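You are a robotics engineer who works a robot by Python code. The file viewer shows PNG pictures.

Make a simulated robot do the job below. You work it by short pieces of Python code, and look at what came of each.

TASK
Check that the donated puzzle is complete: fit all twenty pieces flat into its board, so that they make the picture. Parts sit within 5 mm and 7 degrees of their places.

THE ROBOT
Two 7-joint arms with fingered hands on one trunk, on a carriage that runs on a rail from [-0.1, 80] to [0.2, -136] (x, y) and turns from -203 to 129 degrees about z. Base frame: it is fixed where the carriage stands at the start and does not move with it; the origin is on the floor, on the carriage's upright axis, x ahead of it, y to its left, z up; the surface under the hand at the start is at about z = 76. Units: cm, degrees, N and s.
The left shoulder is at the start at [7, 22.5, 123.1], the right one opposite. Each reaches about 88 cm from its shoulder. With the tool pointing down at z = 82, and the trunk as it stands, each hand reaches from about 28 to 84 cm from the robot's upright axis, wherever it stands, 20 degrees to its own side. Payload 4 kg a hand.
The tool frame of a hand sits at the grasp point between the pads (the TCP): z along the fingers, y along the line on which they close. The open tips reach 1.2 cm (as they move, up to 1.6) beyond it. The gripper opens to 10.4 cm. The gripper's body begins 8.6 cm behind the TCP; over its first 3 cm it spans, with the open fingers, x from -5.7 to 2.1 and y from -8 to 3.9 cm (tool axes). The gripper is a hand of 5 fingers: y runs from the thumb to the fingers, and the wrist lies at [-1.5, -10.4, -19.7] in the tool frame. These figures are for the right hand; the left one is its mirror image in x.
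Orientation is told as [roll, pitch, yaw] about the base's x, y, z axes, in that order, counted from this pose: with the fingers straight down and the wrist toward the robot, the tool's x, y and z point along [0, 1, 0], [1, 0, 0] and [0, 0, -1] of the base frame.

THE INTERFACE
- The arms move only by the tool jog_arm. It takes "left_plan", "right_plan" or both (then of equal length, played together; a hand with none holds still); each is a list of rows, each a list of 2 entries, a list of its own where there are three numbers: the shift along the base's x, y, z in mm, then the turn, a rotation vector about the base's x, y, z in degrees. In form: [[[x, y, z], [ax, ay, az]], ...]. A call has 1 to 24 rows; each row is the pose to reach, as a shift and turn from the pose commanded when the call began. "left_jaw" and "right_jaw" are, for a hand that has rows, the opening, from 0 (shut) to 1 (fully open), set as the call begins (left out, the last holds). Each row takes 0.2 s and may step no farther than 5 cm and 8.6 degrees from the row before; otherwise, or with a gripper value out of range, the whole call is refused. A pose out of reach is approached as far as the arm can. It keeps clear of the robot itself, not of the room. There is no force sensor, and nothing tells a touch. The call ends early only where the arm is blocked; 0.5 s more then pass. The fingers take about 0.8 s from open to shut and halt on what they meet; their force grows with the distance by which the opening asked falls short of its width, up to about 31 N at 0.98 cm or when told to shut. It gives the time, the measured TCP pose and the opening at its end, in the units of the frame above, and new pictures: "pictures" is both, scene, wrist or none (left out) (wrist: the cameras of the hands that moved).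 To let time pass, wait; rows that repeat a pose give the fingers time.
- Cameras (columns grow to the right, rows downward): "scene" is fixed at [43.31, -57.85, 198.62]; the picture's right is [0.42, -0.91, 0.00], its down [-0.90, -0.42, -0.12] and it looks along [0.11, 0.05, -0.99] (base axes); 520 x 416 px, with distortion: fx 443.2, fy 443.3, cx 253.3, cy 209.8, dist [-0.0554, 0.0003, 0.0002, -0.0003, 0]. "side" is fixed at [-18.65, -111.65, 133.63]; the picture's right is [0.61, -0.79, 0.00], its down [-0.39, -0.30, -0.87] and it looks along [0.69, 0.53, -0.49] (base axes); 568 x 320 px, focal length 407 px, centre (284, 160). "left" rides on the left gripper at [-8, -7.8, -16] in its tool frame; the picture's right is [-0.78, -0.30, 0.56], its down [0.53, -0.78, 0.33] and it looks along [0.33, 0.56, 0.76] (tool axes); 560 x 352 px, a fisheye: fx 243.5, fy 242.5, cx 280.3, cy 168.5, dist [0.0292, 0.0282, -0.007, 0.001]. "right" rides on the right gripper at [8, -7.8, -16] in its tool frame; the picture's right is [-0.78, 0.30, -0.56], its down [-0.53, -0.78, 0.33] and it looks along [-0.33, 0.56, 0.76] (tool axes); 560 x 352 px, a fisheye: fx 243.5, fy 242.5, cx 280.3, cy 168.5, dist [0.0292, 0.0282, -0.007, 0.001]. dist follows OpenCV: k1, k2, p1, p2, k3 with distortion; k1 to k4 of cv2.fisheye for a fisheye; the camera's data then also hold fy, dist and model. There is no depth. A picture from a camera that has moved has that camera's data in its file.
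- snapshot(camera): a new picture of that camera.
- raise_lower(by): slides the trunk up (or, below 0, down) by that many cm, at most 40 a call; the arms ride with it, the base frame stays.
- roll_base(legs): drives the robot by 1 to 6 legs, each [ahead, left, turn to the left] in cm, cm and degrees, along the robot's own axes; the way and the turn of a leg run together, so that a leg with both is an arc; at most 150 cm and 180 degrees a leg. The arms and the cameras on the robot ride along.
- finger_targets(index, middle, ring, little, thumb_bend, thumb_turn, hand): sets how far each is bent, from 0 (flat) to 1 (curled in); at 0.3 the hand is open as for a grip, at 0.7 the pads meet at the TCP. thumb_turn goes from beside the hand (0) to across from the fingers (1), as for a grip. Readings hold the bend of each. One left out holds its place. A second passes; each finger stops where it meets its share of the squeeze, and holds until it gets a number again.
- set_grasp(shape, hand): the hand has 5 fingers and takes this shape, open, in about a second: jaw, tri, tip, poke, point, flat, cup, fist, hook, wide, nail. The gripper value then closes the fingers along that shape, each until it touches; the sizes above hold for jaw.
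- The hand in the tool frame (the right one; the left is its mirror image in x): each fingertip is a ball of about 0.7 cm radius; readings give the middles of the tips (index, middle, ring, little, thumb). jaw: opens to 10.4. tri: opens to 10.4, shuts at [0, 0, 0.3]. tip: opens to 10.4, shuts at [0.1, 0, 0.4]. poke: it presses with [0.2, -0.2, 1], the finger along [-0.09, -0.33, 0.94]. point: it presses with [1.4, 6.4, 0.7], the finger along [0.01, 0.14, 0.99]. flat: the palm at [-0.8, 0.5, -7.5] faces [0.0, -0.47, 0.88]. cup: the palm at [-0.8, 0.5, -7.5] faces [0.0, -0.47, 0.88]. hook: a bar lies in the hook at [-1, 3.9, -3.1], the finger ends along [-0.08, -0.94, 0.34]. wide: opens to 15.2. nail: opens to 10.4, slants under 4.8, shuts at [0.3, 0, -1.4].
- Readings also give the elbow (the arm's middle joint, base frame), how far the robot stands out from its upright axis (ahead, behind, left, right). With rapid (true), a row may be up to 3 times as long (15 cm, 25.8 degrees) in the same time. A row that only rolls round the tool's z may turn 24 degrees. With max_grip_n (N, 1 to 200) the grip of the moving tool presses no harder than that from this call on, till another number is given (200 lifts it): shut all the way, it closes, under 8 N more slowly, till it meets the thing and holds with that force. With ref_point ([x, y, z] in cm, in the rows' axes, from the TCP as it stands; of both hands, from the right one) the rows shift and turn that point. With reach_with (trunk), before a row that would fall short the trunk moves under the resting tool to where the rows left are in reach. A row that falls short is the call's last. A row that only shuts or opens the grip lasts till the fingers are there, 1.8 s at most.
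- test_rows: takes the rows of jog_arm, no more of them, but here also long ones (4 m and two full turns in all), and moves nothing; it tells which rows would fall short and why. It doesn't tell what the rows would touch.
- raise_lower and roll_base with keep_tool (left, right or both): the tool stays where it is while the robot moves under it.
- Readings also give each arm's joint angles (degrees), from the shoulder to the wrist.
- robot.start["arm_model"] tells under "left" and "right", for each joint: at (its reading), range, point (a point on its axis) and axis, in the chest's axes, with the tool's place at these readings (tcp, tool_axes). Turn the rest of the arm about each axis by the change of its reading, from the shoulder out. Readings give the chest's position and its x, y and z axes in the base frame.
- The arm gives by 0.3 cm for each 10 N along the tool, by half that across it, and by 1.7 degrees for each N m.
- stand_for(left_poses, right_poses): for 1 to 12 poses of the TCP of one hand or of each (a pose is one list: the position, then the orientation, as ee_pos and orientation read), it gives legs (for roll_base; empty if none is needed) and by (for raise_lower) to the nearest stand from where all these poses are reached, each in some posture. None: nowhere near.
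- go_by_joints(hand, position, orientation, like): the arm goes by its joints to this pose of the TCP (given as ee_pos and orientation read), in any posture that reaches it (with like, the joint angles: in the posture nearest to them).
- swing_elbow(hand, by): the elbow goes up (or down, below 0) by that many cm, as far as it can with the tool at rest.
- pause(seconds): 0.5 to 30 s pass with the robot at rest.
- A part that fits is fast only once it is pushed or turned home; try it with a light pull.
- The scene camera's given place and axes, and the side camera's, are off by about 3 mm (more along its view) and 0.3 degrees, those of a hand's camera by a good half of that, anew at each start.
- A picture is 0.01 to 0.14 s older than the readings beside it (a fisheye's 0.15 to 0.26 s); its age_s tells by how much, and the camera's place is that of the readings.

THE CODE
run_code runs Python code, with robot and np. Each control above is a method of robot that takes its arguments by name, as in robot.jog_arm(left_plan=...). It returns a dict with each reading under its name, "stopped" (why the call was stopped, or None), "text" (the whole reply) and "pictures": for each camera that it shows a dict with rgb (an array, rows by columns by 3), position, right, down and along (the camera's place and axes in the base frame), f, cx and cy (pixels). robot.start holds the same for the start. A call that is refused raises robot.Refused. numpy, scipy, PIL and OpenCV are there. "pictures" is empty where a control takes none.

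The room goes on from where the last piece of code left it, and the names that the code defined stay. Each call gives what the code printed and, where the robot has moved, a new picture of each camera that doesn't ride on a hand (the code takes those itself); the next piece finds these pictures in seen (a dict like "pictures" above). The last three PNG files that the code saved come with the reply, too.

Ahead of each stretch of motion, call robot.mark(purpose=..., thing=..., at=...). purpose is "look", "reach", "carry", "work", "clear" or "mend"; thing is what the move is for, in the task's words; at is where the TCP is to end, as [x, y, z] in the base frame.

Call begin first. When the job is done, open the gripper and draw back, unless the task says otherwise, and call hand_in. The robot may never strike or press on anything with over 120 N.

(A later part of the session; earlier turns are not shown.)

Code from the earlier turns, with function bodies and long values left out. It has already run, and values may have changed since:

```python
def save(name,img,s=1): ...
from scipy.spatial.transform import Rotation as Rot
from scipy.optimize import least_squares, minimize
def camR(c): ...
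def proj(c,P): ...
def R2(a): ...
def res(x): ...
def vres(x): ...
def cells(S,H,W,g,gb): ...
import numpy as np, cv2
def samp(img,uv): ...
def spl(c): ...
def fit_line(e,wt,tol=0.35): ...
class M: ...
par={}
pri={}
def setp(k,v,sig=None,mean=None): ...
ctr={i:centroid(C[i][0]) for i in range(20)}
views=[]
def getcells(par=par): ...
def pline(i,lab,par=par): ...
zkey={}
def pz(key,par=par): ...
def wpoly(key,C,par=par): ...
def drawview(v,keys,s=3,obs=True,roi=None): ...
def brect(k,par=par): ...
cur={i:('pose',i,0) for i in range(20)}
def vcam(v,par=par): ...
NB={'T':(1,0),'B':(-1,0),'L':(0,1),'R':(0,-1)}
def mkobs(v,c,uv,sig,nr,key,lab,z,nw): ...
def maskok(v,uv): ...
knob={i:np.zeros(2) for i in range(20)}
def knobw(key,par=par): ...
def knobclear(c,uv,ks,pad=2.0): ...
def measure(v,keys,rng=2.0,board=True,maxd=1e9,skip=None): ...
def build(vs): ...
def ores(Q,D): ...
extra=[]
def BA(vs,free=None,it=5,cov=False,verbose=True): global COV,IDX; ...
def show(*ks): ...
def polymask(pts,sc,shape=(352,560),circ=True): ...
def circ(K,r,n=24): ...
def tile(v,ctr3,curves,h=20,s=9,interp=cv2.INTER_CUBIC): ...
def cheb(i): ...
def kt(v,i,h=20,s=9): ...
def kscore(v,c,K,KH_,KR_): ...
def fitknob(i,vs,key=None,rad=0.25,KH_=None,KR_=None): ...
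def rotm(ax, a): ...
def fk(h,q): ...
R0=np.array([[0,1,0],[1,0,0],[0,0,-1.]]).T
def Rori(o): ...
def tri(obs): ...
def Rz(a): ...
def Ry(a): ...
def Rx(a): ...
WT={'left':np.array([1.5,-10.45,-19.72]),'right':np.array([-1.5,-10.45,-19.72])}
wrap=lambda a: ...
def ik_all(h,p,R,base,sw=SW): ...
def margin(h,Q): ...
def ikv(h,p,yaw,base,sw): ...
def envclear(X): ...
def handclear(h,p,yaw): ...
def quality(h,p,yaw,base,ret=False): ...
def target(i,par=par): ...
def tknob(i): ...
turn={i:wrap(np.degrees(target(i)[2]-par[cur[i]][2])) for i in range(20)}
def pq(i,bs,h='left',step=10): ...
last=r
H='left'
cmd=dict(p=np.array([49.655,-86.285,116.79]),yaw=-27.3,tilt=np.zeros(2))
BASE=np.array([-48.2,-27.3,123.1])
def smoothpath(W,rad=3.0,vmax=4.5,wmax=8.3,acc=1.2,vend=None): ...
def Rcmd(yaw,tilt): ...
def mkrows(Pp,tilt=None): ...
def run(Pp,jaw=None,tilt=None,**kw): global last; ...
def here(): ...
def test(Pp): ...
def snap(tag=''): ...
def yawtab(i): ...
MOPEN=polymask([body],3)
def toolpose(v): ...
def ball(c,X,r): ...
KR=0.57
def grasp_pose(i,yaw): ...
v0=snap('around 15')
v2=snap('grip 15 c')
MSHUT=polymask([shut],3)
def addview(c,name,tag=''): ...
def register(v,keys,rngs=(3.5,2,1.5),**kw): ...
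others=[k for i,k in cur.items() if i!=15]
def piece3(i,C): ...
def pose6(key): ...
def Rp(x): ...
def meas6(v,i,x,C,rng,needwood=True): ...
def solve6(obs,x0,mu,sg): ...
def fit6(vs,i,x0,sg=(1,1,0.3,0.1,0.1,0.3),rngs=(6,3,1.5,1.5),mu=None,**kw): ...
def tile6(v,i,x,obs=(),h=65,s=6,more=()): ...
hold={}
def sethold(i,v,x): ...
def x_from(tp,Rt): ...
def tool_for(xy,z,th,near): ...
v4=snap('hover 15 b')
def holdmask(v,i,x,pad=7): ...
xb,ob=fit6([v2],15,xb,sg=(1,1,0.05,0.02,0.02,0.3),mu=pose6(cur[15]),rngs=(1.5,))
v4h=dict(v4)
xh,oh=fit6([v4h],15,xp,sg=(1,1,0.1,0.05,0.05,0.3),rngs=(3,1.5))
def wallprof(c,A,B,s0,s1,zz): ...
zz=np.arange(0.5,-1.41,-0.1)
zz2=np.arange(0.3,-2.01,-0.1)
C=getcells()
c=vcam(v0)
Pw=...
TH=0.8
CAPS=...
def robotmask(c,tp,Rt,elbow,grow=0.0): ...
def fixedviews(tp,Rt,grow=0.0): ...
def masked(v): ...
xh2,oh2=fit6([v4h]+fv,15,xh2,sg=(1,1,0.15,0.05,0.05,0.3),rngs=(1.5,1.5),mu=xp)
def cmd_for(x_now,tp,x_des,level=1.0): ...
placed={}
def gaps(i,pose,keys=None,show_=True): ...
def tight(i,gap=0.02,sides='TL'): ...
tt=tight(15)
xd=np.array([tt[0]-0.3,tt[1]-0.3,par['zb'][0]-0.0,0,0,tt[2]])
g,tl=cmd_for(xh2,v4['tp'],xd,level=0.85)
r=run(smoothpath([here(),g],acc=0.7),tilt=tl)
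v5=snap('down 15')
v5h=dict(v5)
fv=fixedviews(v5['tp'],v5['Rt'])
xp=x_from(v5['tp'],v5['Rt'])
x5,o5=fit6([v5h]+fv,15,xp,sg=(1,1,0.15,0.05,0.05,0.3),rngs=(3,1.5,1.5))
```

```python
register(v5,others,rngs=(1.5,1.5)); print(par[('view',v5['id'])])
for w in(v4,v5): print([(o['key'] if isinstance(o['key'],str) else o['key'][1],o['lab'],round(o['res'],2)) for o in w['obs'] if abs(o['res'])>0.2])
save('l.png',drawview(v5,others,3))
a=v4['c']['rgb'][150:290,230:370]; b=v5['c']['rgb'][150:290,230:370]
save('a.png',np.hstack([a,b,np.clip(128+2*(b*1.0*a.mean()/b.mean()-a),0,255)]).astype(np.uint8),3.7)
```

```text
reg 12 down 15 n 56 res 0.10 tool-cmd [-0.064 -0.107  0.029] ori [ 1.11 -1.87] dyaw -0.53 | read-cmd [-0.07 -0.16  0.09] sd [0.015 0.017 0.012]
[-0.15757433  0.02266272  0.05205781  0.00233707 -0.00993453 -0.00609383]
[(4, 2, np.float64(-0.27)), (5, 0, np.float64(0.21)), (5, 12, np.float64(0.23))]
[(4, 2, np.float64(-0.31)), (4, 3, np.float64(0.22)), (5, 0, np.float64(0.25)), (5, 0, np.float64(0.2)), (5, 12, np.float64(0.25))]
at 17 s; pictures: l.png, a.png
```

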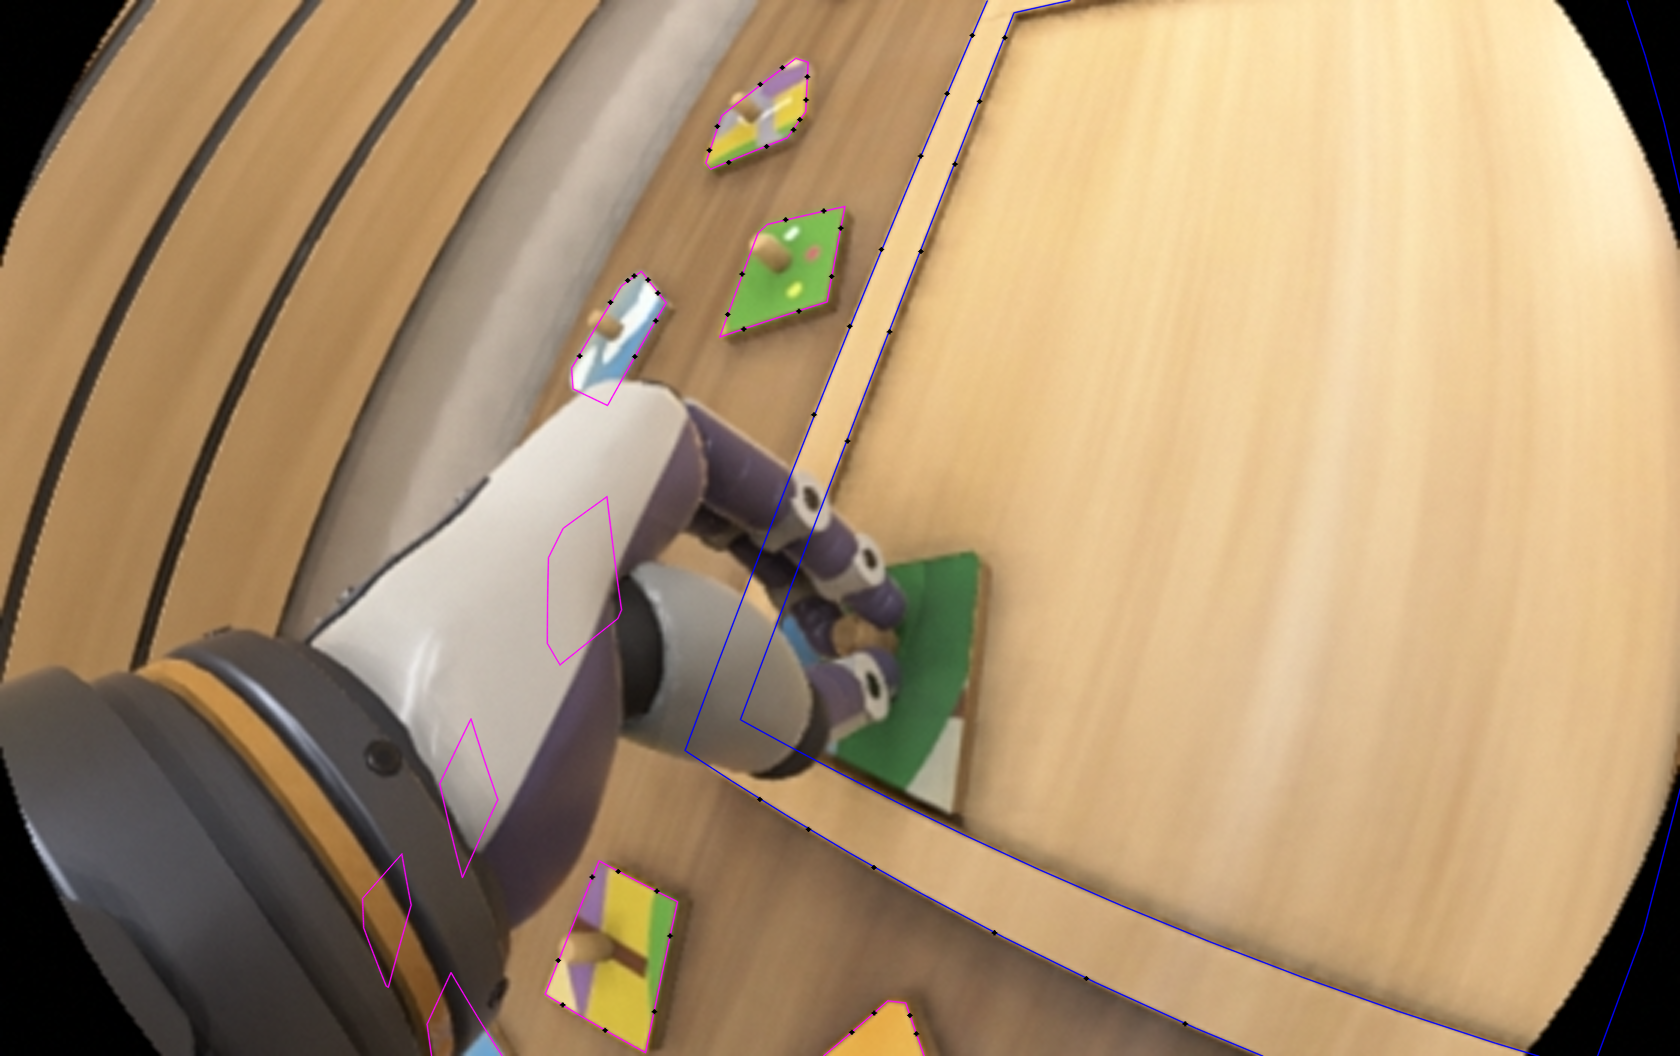

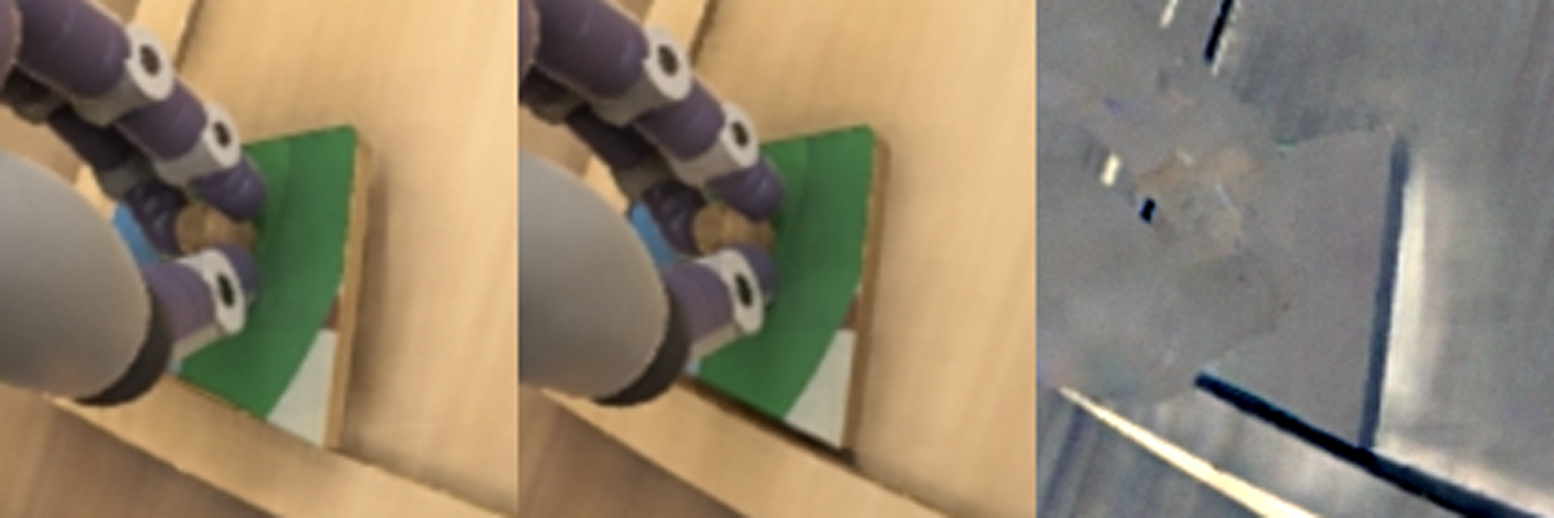

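```python
for w in views:
    if 'tcp' in w:
        Rt=Rori(w['ori']); print(w['id'],w['tag'],((w['c']['position']-w['tcp'])@Rt).round(2),(camR(w['c'])@Rt).round(4).ravel(),w['c']['age_s'])
v6=snap('down 15 b'); print(v6['c']['position'],v5['c']['position'],v6['c']['along'],v5['c']['along'])
v6['mask']=v5['mask']; register(v6,others,rngs=(6,3,1.5)); print(par[('view',v6['id'])])
```

```text
5 above 15 [ -8.01  -7.81 -15.92] [-0.7752 -0.295   0.5586  0.5354 -0.7761  0.3333  0.3352  0.5574  0.7596] 0.165
6 around 15 [ -7.98  -7.86 -16.  ] [-0.7763 -0.2949  0.5571  0.5351 -0.7754  0.3352  0.3332  0.5583  0.7598] 0.173
7 grip 15 [ -7.96  -7.85 -16.  ] [-0.7766 -0.2952  0.5565  0.5349 -0.7758  0.3349  0.3328  0.5577  0.7604] 0.177
8 grip 15 b [ -7.96  -7.85 -16.  ] [-0.7766 -0.2952  0.5565  0.5349 -0.7758  0.3349  0.3328  0.5577  0.7604] 0.177
9 grip 15 c [ -7.89  -7.76 -15.97] [-0.7762 -0.2943  0.5575  0.5348 -0.7757  0.3351  0.3339  0.5583  0.7595] 0.188
10 hover 15 [ -8.19  -7.69 -15.89] [-0.7748 -0.2946  0.5594  0.5349 -0.7771  0.3317  0.337   0.5562  0.7596] 0.172
11 hover 15 b [ -8.19  -7.69 -15.89] [-0.7748 -0.2946  0.5594  0.5349 -0.7771  0.3317  0.337   0.5562  0.7596] 0.172
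12 down 15 [ -8.01  -7.74 -15.99] [-0.7756 -0.2967  0.5572  0.5356 -0.7765  0.3321  0.3341  0.556   0.7611] 0.193
[ 43.06 -39.62  94.67] [ 43.06 -39.62  94.67] [ 0.6658 -0.1574 -0.7294] [ 0.6658 -0.1574 -0.7294]
reg 13 down 15 b n 56 res 0.09 tool-cmd [-0.065 -0.108  0.031] ori [ 1.1  -1.86] dyaw -0.53 | read-cmd [-0.07 -0.16  0.09] sd [0.015 0.017 0.012]
[-0.16030017  0.02033988  0.0500063   0.00237538 -0.01006962 -0.00607093]
at 17 s; pictures: none, as the robot has not moved
```

```python
Mx=np.mean([camR(w['c'])@Rori(w['ori']) for w in views if 'tcp' in w and w['id'] in(5,6,7,9,10,12)],0); U_,_,V_=np.linalg.svd(Mx); RCT=U_@V_; PCT=np.array([-8,-7.8,-16.])
def toolpose(v):
    d=par[('view',v['id'])]; c=v['c']; R=camR(c); Rt=(Rot.from_rotvec(d[3:]).as_matrix()@R).T@RCT
    return c['position']+d[:3]@R-Rt@PCT,Rt
def register(v,keys,rngs=(3.5,2,1.5),**kw):
    for rng in rngs:
        measure(v,keys,rng=rng,**kw); BA([v],free=lambda k:k==('view',v['id']),verbose=False,cov=True,it=4)
    tp,Rt=toolpose(v); v['tp']=tp; v['Rt']=Rt; Rc=Rcmd(v['cmd'][3],v.get('ctilt',np.zeros(2))).as_matrix()@R0
    e=np.degrees(Rot.from_matrix(Rt@Rc.T).as_rotvec()); e2=np.degrees(Rot.from_matrix(Rori(v['ori'])@Rc.T).as_rotvec()); v['err']=tp-v['cmd'][:3]; v['rerr']=e
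    print('reg',v['id'],v['tag'],'n',len(v['obs']),'res %.2f'%(1.48*np.median([abs(o['res']) for o in v['obs']])),'tool-cmd',v['err'].round(3),e.round(2),'| read-cmd',(v['tcp']-v['cmd'][:3]).round(2),e2.round(2),'sd',np.sqrt(np.diag(COV)[IDX[('view',v['id'])]][:3]).round(3))
def snap(tag=''):
    c=robot.snapshot(camera=H)['pictures'][H]; spl(c); v=addview(c,H,tag); v['tcp']=np.array(last[H+'_ee_pos']); v['ori']=np.array(last[H+'_orientation']); v['cmd']=here(); v['ctilt']=cmd['tilt'].copy(); v['tips']=np.array(last[H+'_fingertips']); v['time']=last['time_s']; v['q']=np.array(last[H+'_joint angles']); return v
v5['ctilt']=cmd['tilt'].copy(); v6['obs']=[]
register(views[5],list(cur.values()),rngs=(1.5,)); register(v0,list(cur.values()),rngs=(1.5,))
for w in(v2,v4,v5): register(w,others,rngs=(1.5,))
sethold(15,v2,xb); sethold(15,v4,xh2); sethold(15,v5,x5)
x5,o5=fit6([v5h],15,x5,sg=(1,1,0.05,0.01,0.01,0.3),rngs=(1.5,1.5),mu=np.r_[x5[:2],par['zb'][0],0,0,x5[5]]); gaps(15,x5[[0,1,5]])
```

```text
reg 5 above 15 n 58 res 0.03 tool-cmd [ 0.022 -0.046 -0.014] [ 0.   -0.02  0.1 ] | read-cmd [ 0.04 -0.05 -0.1 ] [ 0.08  0.06 -0.2 ] sd [0.01  0.012 0.005]
reg 6 around 15 n 60 res 0.06 tool-cmd [-0.059 -0.161  0.079] [ 0.09  0.03 -0.33] | read-cmd [-0.03 -0.13  0.1 ] [ 0.08  0.06 -0.2 ] sd [0.007 0.011 0.004]
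reg 9 grip 15 c n 52 res 0.04 tool-cmd [-0.101 -0.131 -0.014] [ 0.09 -0.   -0.3 ] | read-cmd [-0.22 -0.08  0.05] [ 0.14 -0.01 -0.2 ] sd [0.008 0.013 0.004]
reg 11 hover 15 b n 68 res 0.08 tool-cmd [-0.033 -0.016  0.086] [ 0.34  0.19 -0.18] | read-cmd [ 0.05 -0.07  0.04] [ 0.22  0.21 -0.22] sd [0.012 0.013 0.005]
reg 12 down 15 n 56 res 0.10 tool-cmd [-0.045 -0.141  0.008] [ 0.06  0.49 -0.54] | read-cmd [-0.07 -0.16  0.09] [-0.26 -0.11 -0.14] sd [0.015 0.017 0.012]
peg foot in tool [0.077 0.226 1.512]
peg foot in tool [0.042 0.195 1.547]
peg foot in tool [0.012 0.15  1.466]
fit6 15 n 6 rms 0.03 [ 55.371 -38.857  77.658] [-0.19  0.01 -0.54] sd [0.021 0.009 0.028] [0.47 0.53 0.26]
gaps mm 15 L:4.0/4.8 T:3.6/4.0
at 17 s; pictures: none, as the robot has not moved
```

```python
def look(i,tag,xguess,flat=False,rngs=(5,2.5,1.5),fixed=True):
    v=snap(tag); v['mask']=holdmask(v,i,xguess); keys=[k for j,k in cur.items() if j!=i]; register(v,keys,rngs=rngs,skip=skipfn)
    vh=dict(v); vh['mask']=MSHUT; xp=x_from(v['tp'],v['Rt']); print('pred',xp[:3].round(3),np.degrees(xp[3:]).round(2))
    fv=fixedviews(v['tp'],v['Rt'])
    if flat: x,o=fit6([vh],i,xp,sg=(1,1,0.06,0.015,0.015,0.3),rngs=(3,1.5,1.5),mu=np.r_[xp[:2],par['zb'][0],0,0,xp[5]])
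    else: x,o=fit6([vh]+(fv if fixed else []),i,xp,sg=(1,1,0.1,0.05,0.05,0.3),rngs=(4,2,1.5))
    gaps(i,x[[0,1,5]]); C=getcells(); nb=[(wpoly(placed[j],C),(0,255,255)) for j in C[i][1] if j in placed]+[(brect('bin'),(0,0,255))]
    save('a.png',np.hstack([tile6(vh,i,x,o,65,6,more=nb),tile6(fv[0],i,x,o,26,15)]))
    return v,x
def skipfn(key,lab):
    i=key[1]
    return i in placed and key==placed[i] and (lab in placed or lab==hold.get('i'))
xd=np.array([tt[0]+0.05,tt[1]+0.05,x5[2],0,0,tt[2]])
g,tl=cmd_for(x5,v5['tp'],xd,level=0); print(here(),g,tl)
r=run(np.array([(here()+g)/2,g]),tilt=tl); print(r['left_fingertips'])
v7,x7=look(15,'home 15',xd,flat=True)
```

```text
[ 54.97997106 -39.30766927  79.11225163 -44.03800787] [ 55.40006933 -38.83748108  79.11226501 -43.48281219] [-0.45146491 -2.5217692 ]
t=17.4 rows=2 pos [55.2, -39.03, 79.18] err [-0.2  -0.19  0.07] ori [1.4, -2.0, -43.8] dyaw -0.32 w 0.24 q [40, 77, -81, 113, 23, -29, 55] elb [37.0, -6.0, 116.0] cz 122.98
[[-0.96, 0.58, 0.4], [0.82, 0.64, 0.45], [2.5, -0.36, -6.58], [3.71, -0.46, -6.97], [-0.01, -1.11, 0.29]]
reg 14 home 15 n 56 res 0.08 tool-cmd [-0.08  -0.154 -0.034] [ 0.24  0.25 -0.26] | read-cmd [-0.2  -0.19  0.07] [ 0.09  0.11 -0.29] sd [0.015 0.016 0.011]
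pred [ 55.738 -38.389  77.611] [-0.53  0.35  0.21]
fit6 15 n 6 rms 0.03 [ 55.758 -38.416  77.638] [ 0.46 -0.21  0.6 ] sd [0.026 0.009 0.033] [0.61 0.74 0.31]
gaps mm 15 L:0.4/-0.4 T:0.3/-0.2
at 17 s; pictures: scene, side, a.png
```

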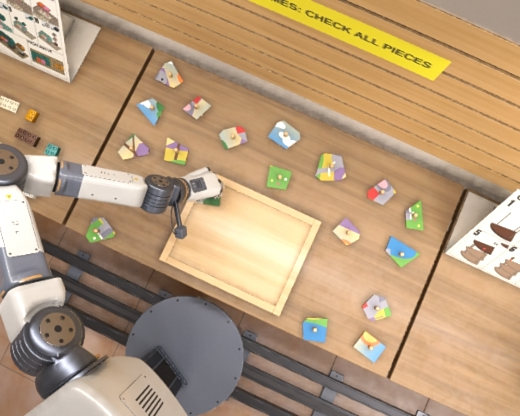

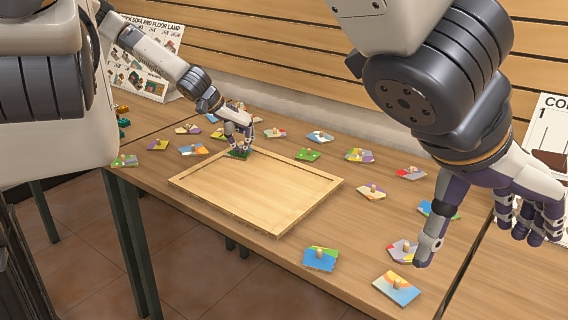

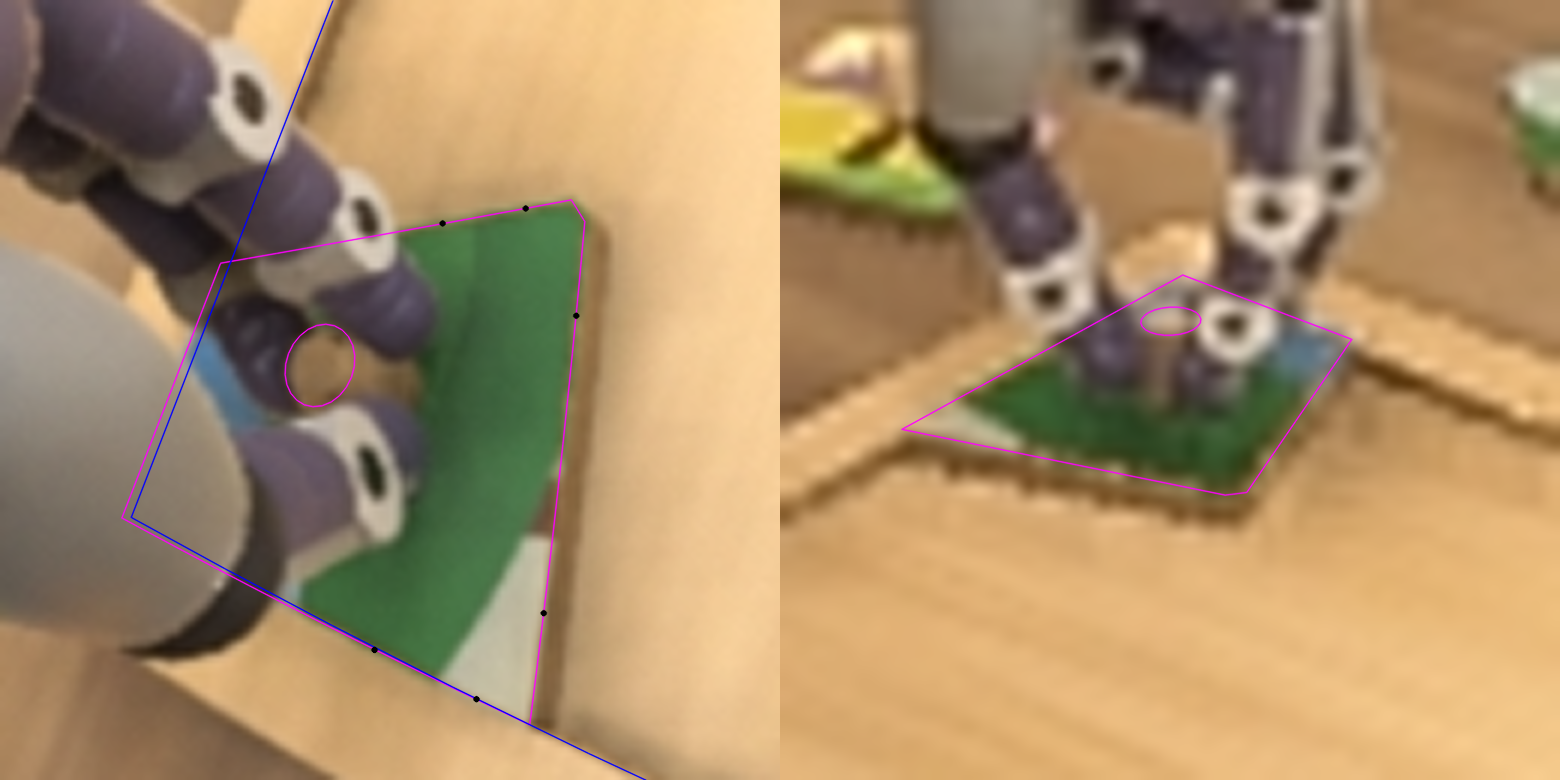

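```python
robot.mark(purpose='clear',thing='puzzle piece with the tree top (top left corner)',at=[round(float(a),1) for a in cmd['p']+[0,0,0.1]])
r=run(np.array([here()+[0,0,0.1,0]]),jaw=0.25); print(r['left_fingertips'])
def setplaced(i,x):
    n=cur[i][2]+1; key=('pose',i,n); setp(key,x[[0,1,5]],np.array([1,1,.3])); zkey[key]='zb'; cur[i]=key; placed[i]=key; hold.clear()
setplaced(15,x7)
v8=snap('released 15'); v8['mask']=MOPEN
register(v8,others,rngs=(4,2,1.5))
for rng in(3,1.5): measure(v8,list(cur.values()),rng=rng,skip=skipfn); BA([v8],free=lambda k:k in(('view',v8['id']),cur[15]),verbose=False)
gaps(15,par[cur[15]]); print(par[cur[15]])
x8=pose6(cur[15]); save('a.png',tile6(v8,15,x8,[dict(o,v=v8['id']) for o in v8['obs']],65,7,more=[(brect('bin'),(0,0,255))]))
print(yawtab(1))
```

```text
t=18.1 rows=1 pos [55.22, -39.0, 79.18] err [-0.18 -0.16 -0.03] ori [1.5, -1.9, -43.8] dyaw -0.32 w 1.11 q [40, 77, -81, 113, 23, -30, 55] elb [38.0, -6.0, 116.0] cz 122.98
[[-0.97, 1.09, 0.43], [0.82, 1.1, 0.38], [2.5, -0.36, -6.58], [3.68, -0.63, -7.0], [0.01, -1.61, 0.28]]
reg 15 released 15 n 58 res 0.09 tool-cmd [-0.045 -0.13  -0.137] [ 0.27  0.24 -0.23] | read-cmd [-0.18 -0.16 -0.03] [ 0.23  0.11 -0.29] sd [0.014 0.016 0.011]
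gaps mm 15 L:0.3/-0.2 T:0.6/0.3
[ 55.71779172 -38.42052805   0.00683593]
-70:9 -60:14 -50:20 -40:23 -30:26 -20:30 -10:34 0:39 10:39 20:37 30:36 40:40 50:39 60:35 70:30 80:29 90:29 100:30 110:27
at 18 s; pictures: scene, side, a.png
```

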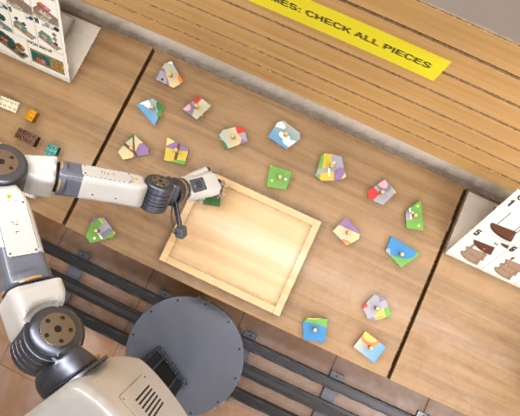

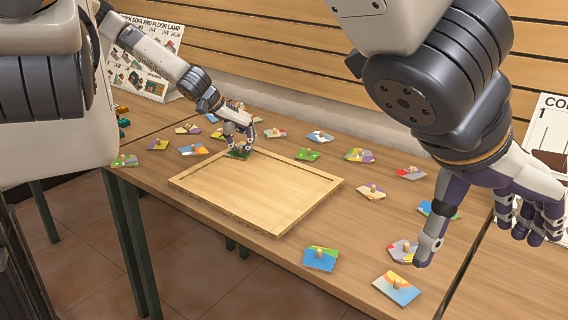

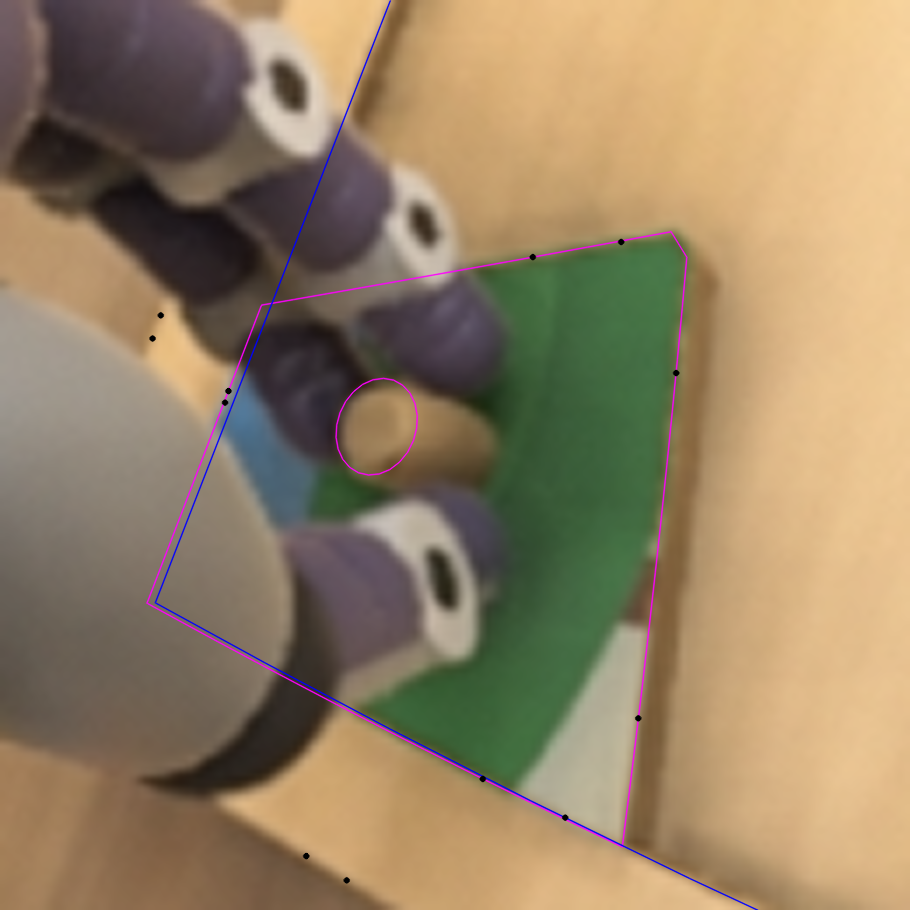

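```python
NAME={15:'tree top, top left corner',1:'sky with tree edge and cloud',4:'sky with two clouds',14:'left half of the sun',19:'right half of the sun, top right corner',9:'tree branches',3:'elephant back with tree tip',2:'top of the ear',0:'elephant eye',11:'mountain under the sun',10:'tree trunk',16:'elephant rump',6:'ear and red blanket',5:'trunk and tusk',13:'plain and mountain foot',8:'meadow, bottom left corner',7:'hind feet',17:'front legs',12:'left part of the pond',18:'pond, bottom right corner'}
def mark(purpose,i,at): robot.mark(purpose=purpose,thing='puzzle piece (%s)'%NAME[i],at=[round(float(a),1) for a in at[:3]])
GZ=1.63; GOFF=np.array([0.04,0.15]); bias=np.array([-0.05,-0.12,0.0]); OPEN=0.25
def grasp_pose(i,yaw):
    K=knobw(cur[i]); Rt=Rori([0,0,yaw]); return np.r_[K+[0,0,GZ]-Rt@np.r_[GOFF,0]-bias,yaw]
def transit(g,zt=83.6,via=None):
    h0=here(); W=[h0,[h0[0],h0[1],zt,h0[3]]]+([] if via is None else list(via))+[[g[0],g[1],zt,g[3]],g]; return smoothpath(W)
def go(Pp,jaw=None,tilt=(0,0),dry=False,**kw):
    cl=handclear(H,Pp[:,:3],Pp[:,3]).min(); rows,_=mkrows(Pp,tilt)
    sub=rows if len(rows)<=24 else [rows[k] for k in np.round(np.linspace(0,len(rows)-1,24)).astype(int)]
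    t=robot.test_rows(**{H+'_plan':sub})['text']; print('rows',len(Pp),'clear %.1f'%cl,t.split('\nleft fingertips')[0])
    if dry: return
    assert t.startswith('every row is in reach') and cl>0.5
    if len(Pp)>24:
        n=len(Pp)//2; tl=cmd['tilt']+(np.array(tilt)-cmd['tilt'])*n/len(Pp); run(Pp[:n],jaw=jaw,tilt=tl,**kw); return run(Pp[n:],tilt=tilt,**kw)
    return run(Pp,jaw=jaw,tilt=tilt,**kw)
def atpeg(i):
    """picture with the open fingers round the peg: refine peg, report offset"""
    v=snap('around %d'%i); v['mask']=MOPEN; register(v,list(cur.values()),rngs=(6,3,1.5),skip=skipfn)
    d,_=fitknob(i,[dict(v,mask=None)],rad=0.15); knob[i]=knob[i]+R2(-par[cur[i]][2])@d
    K=knobw(cur[i]); kt_=(K-v['tp'])@v['Rt']; print('peg shift',d.round(2),'peg foot in tool',kt_.round(3),'tips',v['tips'][[0,1,4]].tolist())
    save('a.png',tile6(v,i,pose6(cur[i]),[dict(o,v=v['id']) for o in v['obs']],65,6,more=[(circ(K,KR),(0,0,0))])); return v,kt_
g=grasp_pose(1,10); mark('reach',1,g); Pp=transit(g); go(Pp,jaw=OPEN)
va,kt_=atpeg(1); save('l.png',drawview(va,cur.values(),2))
```

```text
rows 12 clear 12.1 every row is in reach
t=21.0 rows=12 pos [70.91, -12.83, 78.27] err [-0.02 -0.05 -0.02] ori [-0.1, -0.2, 9.8] dyaw -0.20 w 2.87 q [41, 80, -80, 78, 43, -28, 72] elb [37.0, -5.0, 118.0] cz 123.28
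reg 16 around 1 n 48 res 0.20 tool-cmd [ 0.093 -0.307  0.002] [-0.21 -0.09 -0.26] | read-cmd [-0.02 -0.05 -0.02] [-0.06 -0.21 -0.2 ] sd [0.01  0.014 0.006]
peg shift [-0.03 -0.02] peg foot in tool [0.238 0.004 1.631] tips [[-0.83, 2.03, 0.38], [0.89, 2.04, 0.39], [0.04, -2.22, 0.31]]
at 21 s; pictures: scene, side, a.png, l.png
```

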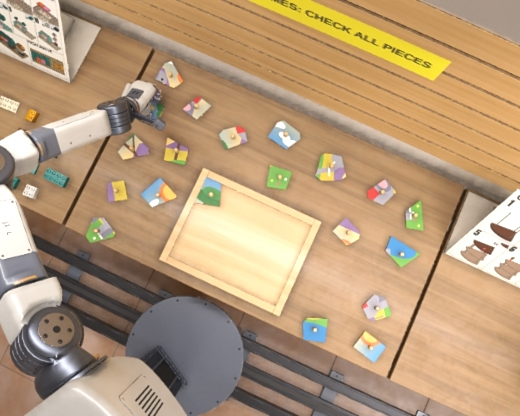

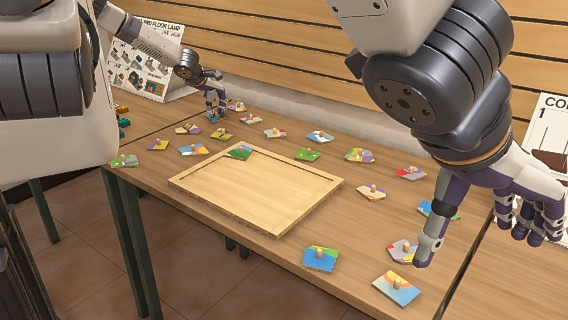

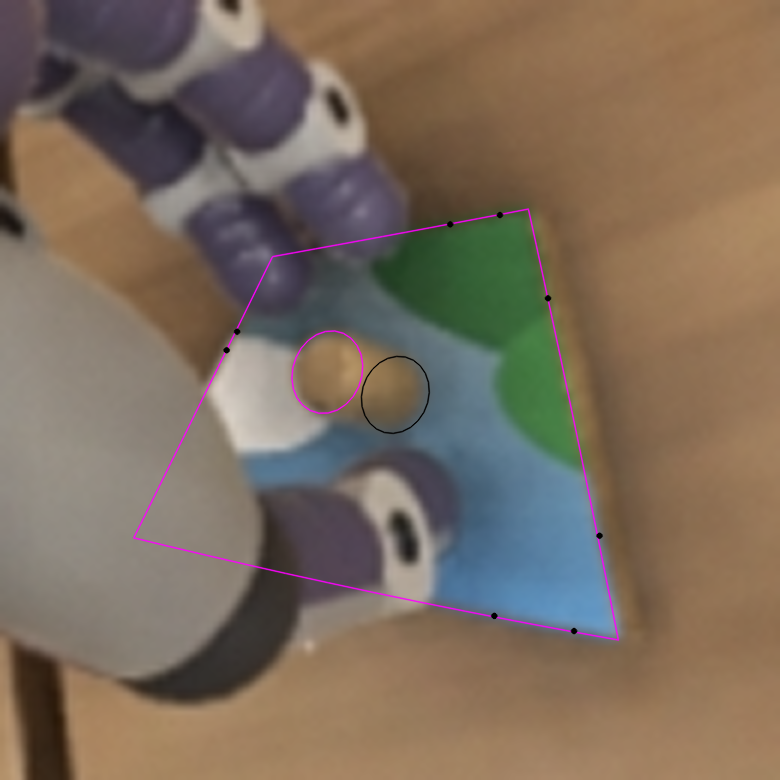

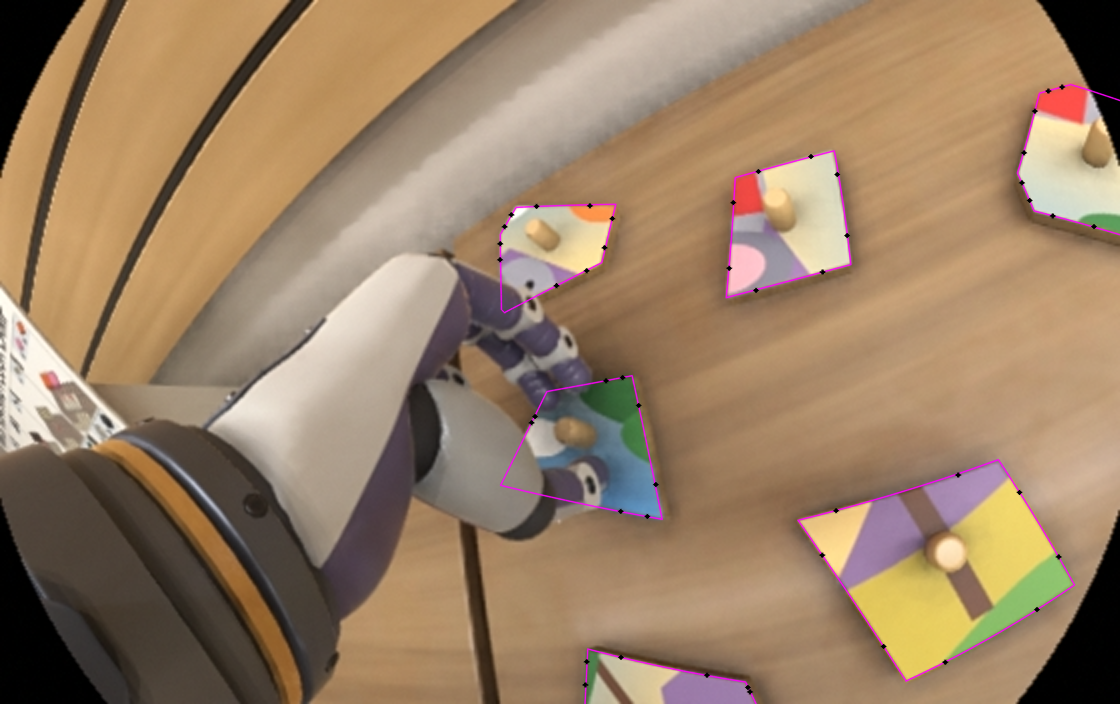

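```python
def survey(keys,tag,board=True):
    """fixed cameras: add observations of the given placed pieces"""
    tp,Rt=np.array(last[H+'_ee_pos']),Rori(last[H+'_orientation']); out=[]
    for w in fixedviews(tp,Rt,0.3):
        v=addview(w['c'],w['name'],tag); v['mask']=w['mask']; v['nobin']=True; measure(v,keys,rng=1.5,board=board,skip=skipfn); out.append(v)
    b0=par['board'].copy(); sv=pri['board']; 
    if board:
        BA(out,free=lambda k:k=='board',verbose=False,cov=True); d=par['board']-b0; sd=np.sqrt(np.diag(COV)[IDX['board']]); par['board']=b0
        print('board moved?',d[:2].round(3),'%.3f deg'%np.degrees(d[2]),'sd',sd.round(4))
        for v in out: v['obs']=[o for o in v['obs'] if not isinstance(o['key'],str)]
    return out
sv=survey([cur[15]],'after 15'); BA(views,cov=True,it=3); show('zt','zr','zb','g','HW','bin','bout',('cam','left')); gaps(15,par[cur[15]])
def grip(i):
    r=run(np.array([here()]),jaw=0.0,max_grip_n=8); print(np.array(r['left_fingertips'])[[0,1,4]].tolist())
    v=snap('grip %d'%i); x0=pose6(cur[i]); v['mask']=holdmask(v,i,x0); register(v,[k for j,k in cur.items() if j!=i],rngs=(6,3,1.5),skip=skipfn); v['obs_keep']=v['obs']; 
    vh=dict(v,mask=MSHUT); x,o=fit6([vh],i,x0,sg=(1,1,0.05,0.02,0.02,0.3)); print('moved by',(x-x0)[:3].round(2),np.degrees(x-x0)[3:].round(1)); sethold(i,v,x); v['obs']=[]
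    save('b.png',tile6(vh,i,x,o,65,6)); return v,x
vg,xg=grip(1)
```

```text
board moved? [0.001 0.011] -0.020 deg sd [0.0096 0.0099 0.0007]
N 1262 robust chi 0.48 le11:68/0.06px le12:56/0.08px le14:56/0.04px le15:66/0.06px le16:48/0.05px si17:8/0.09px sc18:8/0.12px
zt [76.6499] +- [0.1344]
zr [77.4337] +- [0.1342]
zb [77.6323] +- [0.1355]
g [0.0501] +- [0.0129]
HW [24.0319 32.0471] +- [0.0787 0.1081]
bin [24.1726 32.1497] +- [0.0347 0.073 ]
bout [28.0591 36.0442] +- [0.0359 0.0377]
('cam', 'left') [-0.0728 -0.1065 -0.2991  0.0007 -0.0036 -0.0009] +- [0.091  0.0779 0.1164 0.0013 0.0011 0.001 ]
gaps mm 15 L:0.4/0.0 T:0.6/0.4
t=22.5 rows=1 pos [70.88, -12.99, 78.16] err [-0.05 -0.21 -0.13] ori [0.0, -0.3, 9.7] dyaw -0.30 w 0.53 q [41, 80, -80, 78, 43, -28, 72] elb [36.0, -5.0, 118.0] cz 123.28
[[-0.79, 0.56, 0.24], [0.91, 0.69, 0.45], [-0.03, -1.36, 0.32]]
reg 19 grip 1 n 40 res 0.07 tool-cmd [ 0.067 -0.184 -0.083] [-0.05 -0.16 -0.23] | read-cmd [-0.05 -0.21 -0.13] [ 0.05 -0.3  -0.3 ] sd [0.01  0.013 0.006]
fit6 1 n 6 rms 0.06 [ 70.542 -12.56   76.624] [  0.21  -0.15 156.17] sd [0.018 0.023 0.041] [1.02 0.73 0.29]
moved by [-0.06  0.01 -0.03] [ 0.2 -0.2  0.1]
peg foot in tool [ 0.161 -0.075  1.581]
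at 22 s; pictures: scene, side, b.png
```

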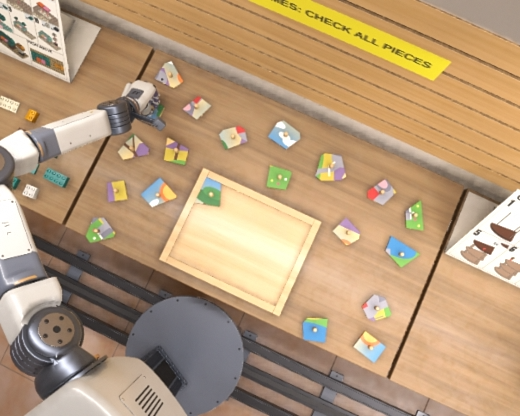

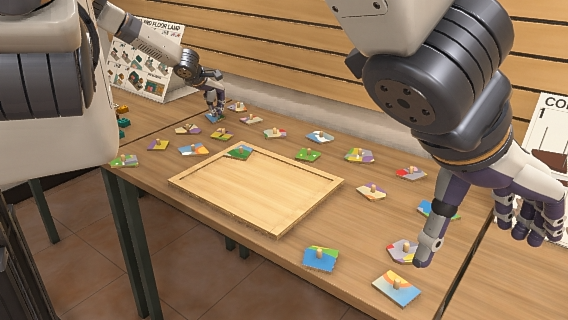

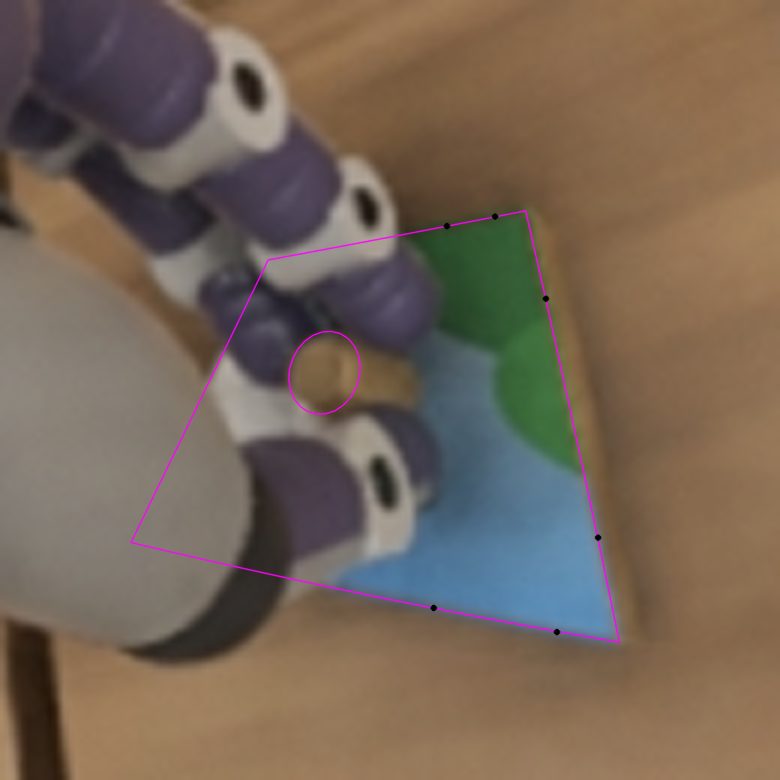

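```python
def aim(i,gap=0.06):
    """place with small even seams, the whole picture leaning 0.3..1.7 mm to the far left corner"""
    t=target(i); t0=t+[0.02+0.10*(9-ctr[i][0])/18,0.03+0.14*(13-ctr[i][1])/26,0]
    def f(p):
        r=[]
        for l,g_,L in gaps(i,p,show_=False):
            for a in g_:
                if isinstance(l,str): r.append(min(a-0.04,0)*5+(max(a-0.04,0)*0.8 if l in'TL' else 0))
                else: r.append((a-gap)*(2.5 if a<gap else 1)*min(1,L/3+0.1))
        return np.r_[r,(p[:2]-t0[:2])*1.2,(p[2]-t0[2])*10]
    p=least_squares(f,t0).x; print('aim',i,'offset from nominal mm',((p-t)[:2]*10).round(1),'%.2f deg'%np.degrees(p[2]-t[2])); return p
def sep(P,Q):
    best=-1e9
    for A,B in((P,Q),(Q,P)):
        e=np.roll(A,-1,0)-A; n=np.c_[e[:,1],-e[:,0]]; n/=np.linalg.norm(n,axis=1)[:,None]; n*=np.sign(((A-A.mean(0))*n).sum(1))[:,None]
        best=max(best,(((B[None]-A[:,None])*n[:,None]).sum(-1)).min(1).max())
    return best
def clearance(i,pose,C):
    Pw=(C[i][0]-ctr[i])@R2(pose[2]).T+pose[:2]; bx,by,bt=par['board']; L=(Pw-[bx,by])@R2(bt); d=[(par['bin']/2-np.abs(L)).min()]
    for j,k in placed.items():
        if j!=i and np.linalg.norm(par[k][:2]-pose[:2])<13: d.append(sep(Pw,wpoly(k,C)[:,:2]))
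    return min(d)
def entry(i,tt,want=0.7,maxoff=1.6):
    C=getcells(); best=None
    for a in np.radians(np.arange(0,360,7.5)):
        for d in np.arange(0,maxoff+.01,0.05) if a else [0]:
            off=d*np.array([np.cos(a),np.sin(a)]); c_=clearance(i,tt+[*off,0],C); s_=min(c_,want)-0.04*d
            if best is None or s_>best[0]: best=(s_,off,c_)
            if c_>want or c_<-0.05: break
    print('entry offset',best[1].round(2),'clearance %.2f'%best[2]); return best[1],best[2]
def carry(i,dirn=None,want=0.7,zt=83.6,via=None,dry=False,force_hover=False):
    global tt,xd
    tt=aim(i); gaps(i,tt); off,cl=entry(i,tt,want); low=cl>=0.55 and not force_hover
    z=par['zb'][0]+(0.2 if low else TH+0.4); xd=np.array([*(tt[:2]+off),z,0,0,tt[2]])
    g=tool_for(xd[:2],z,tt[2],cmd['yaw']+(turn[i] if dirn is None else dirn)); g[:3]-=bias; print('low' if low else 'hover',g.round(2))
    if not dry: mark('carry',i,tool_for(tt[:2],par['zb'][0],tt[2],g[3]))
    go(transit(g,zt,via),dry=dry)
bias=np.array([0.0,-0.12,0.0])
carry(1); v,x=look(1,'entry 1',xd)
```

```text
aim 1 offset from nominal mm [0.2 0.6] 0.06 deg
gaps mm 1 T:0.5/0.4 15:0.6/0.8
entry offset [-0.79 -1.03] clearance 0.70
low [  55.61  -45.02   79.41 -146.26]
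rows 24 clear 12.1 every row is in reach
t=27.8 rows=24 pos [55.53, -45.07, 79.32] err [-0.08 -0.05 -0.09] ori [0.3, 0.0, -146.6] dyaw -0.34 w 0.42 q [56, 51, -79, 75, 112, -76, -106] elb [45.0, -18.0, 111.0] cz 123.14
reg 20 entry 1 n 90 res 0.13 tool-cmd [ 0.282  0.069 -0.067] [-0.08 -0.08 -0.16] | read-cmd [-0.08 -0.05 -0.09] [-0.25 -0.17 -0.34] sd [0.009 0.008 0.004]
pred [ 56.481 -45.142  77.767] [-0.31 -0.19 -0.02]
fit6 1 n 12 rms 0.19 [ 56.285 -44.985  77.767] [ 1.46 -0.36  4.4 ] sd [0.011 0.035 0.032] [1.13 0.45 0.27]
gaps mm 1 T:10.7/4.4 15:6.0/1.6
at 28 s; pictures: scene, side, a.png
```

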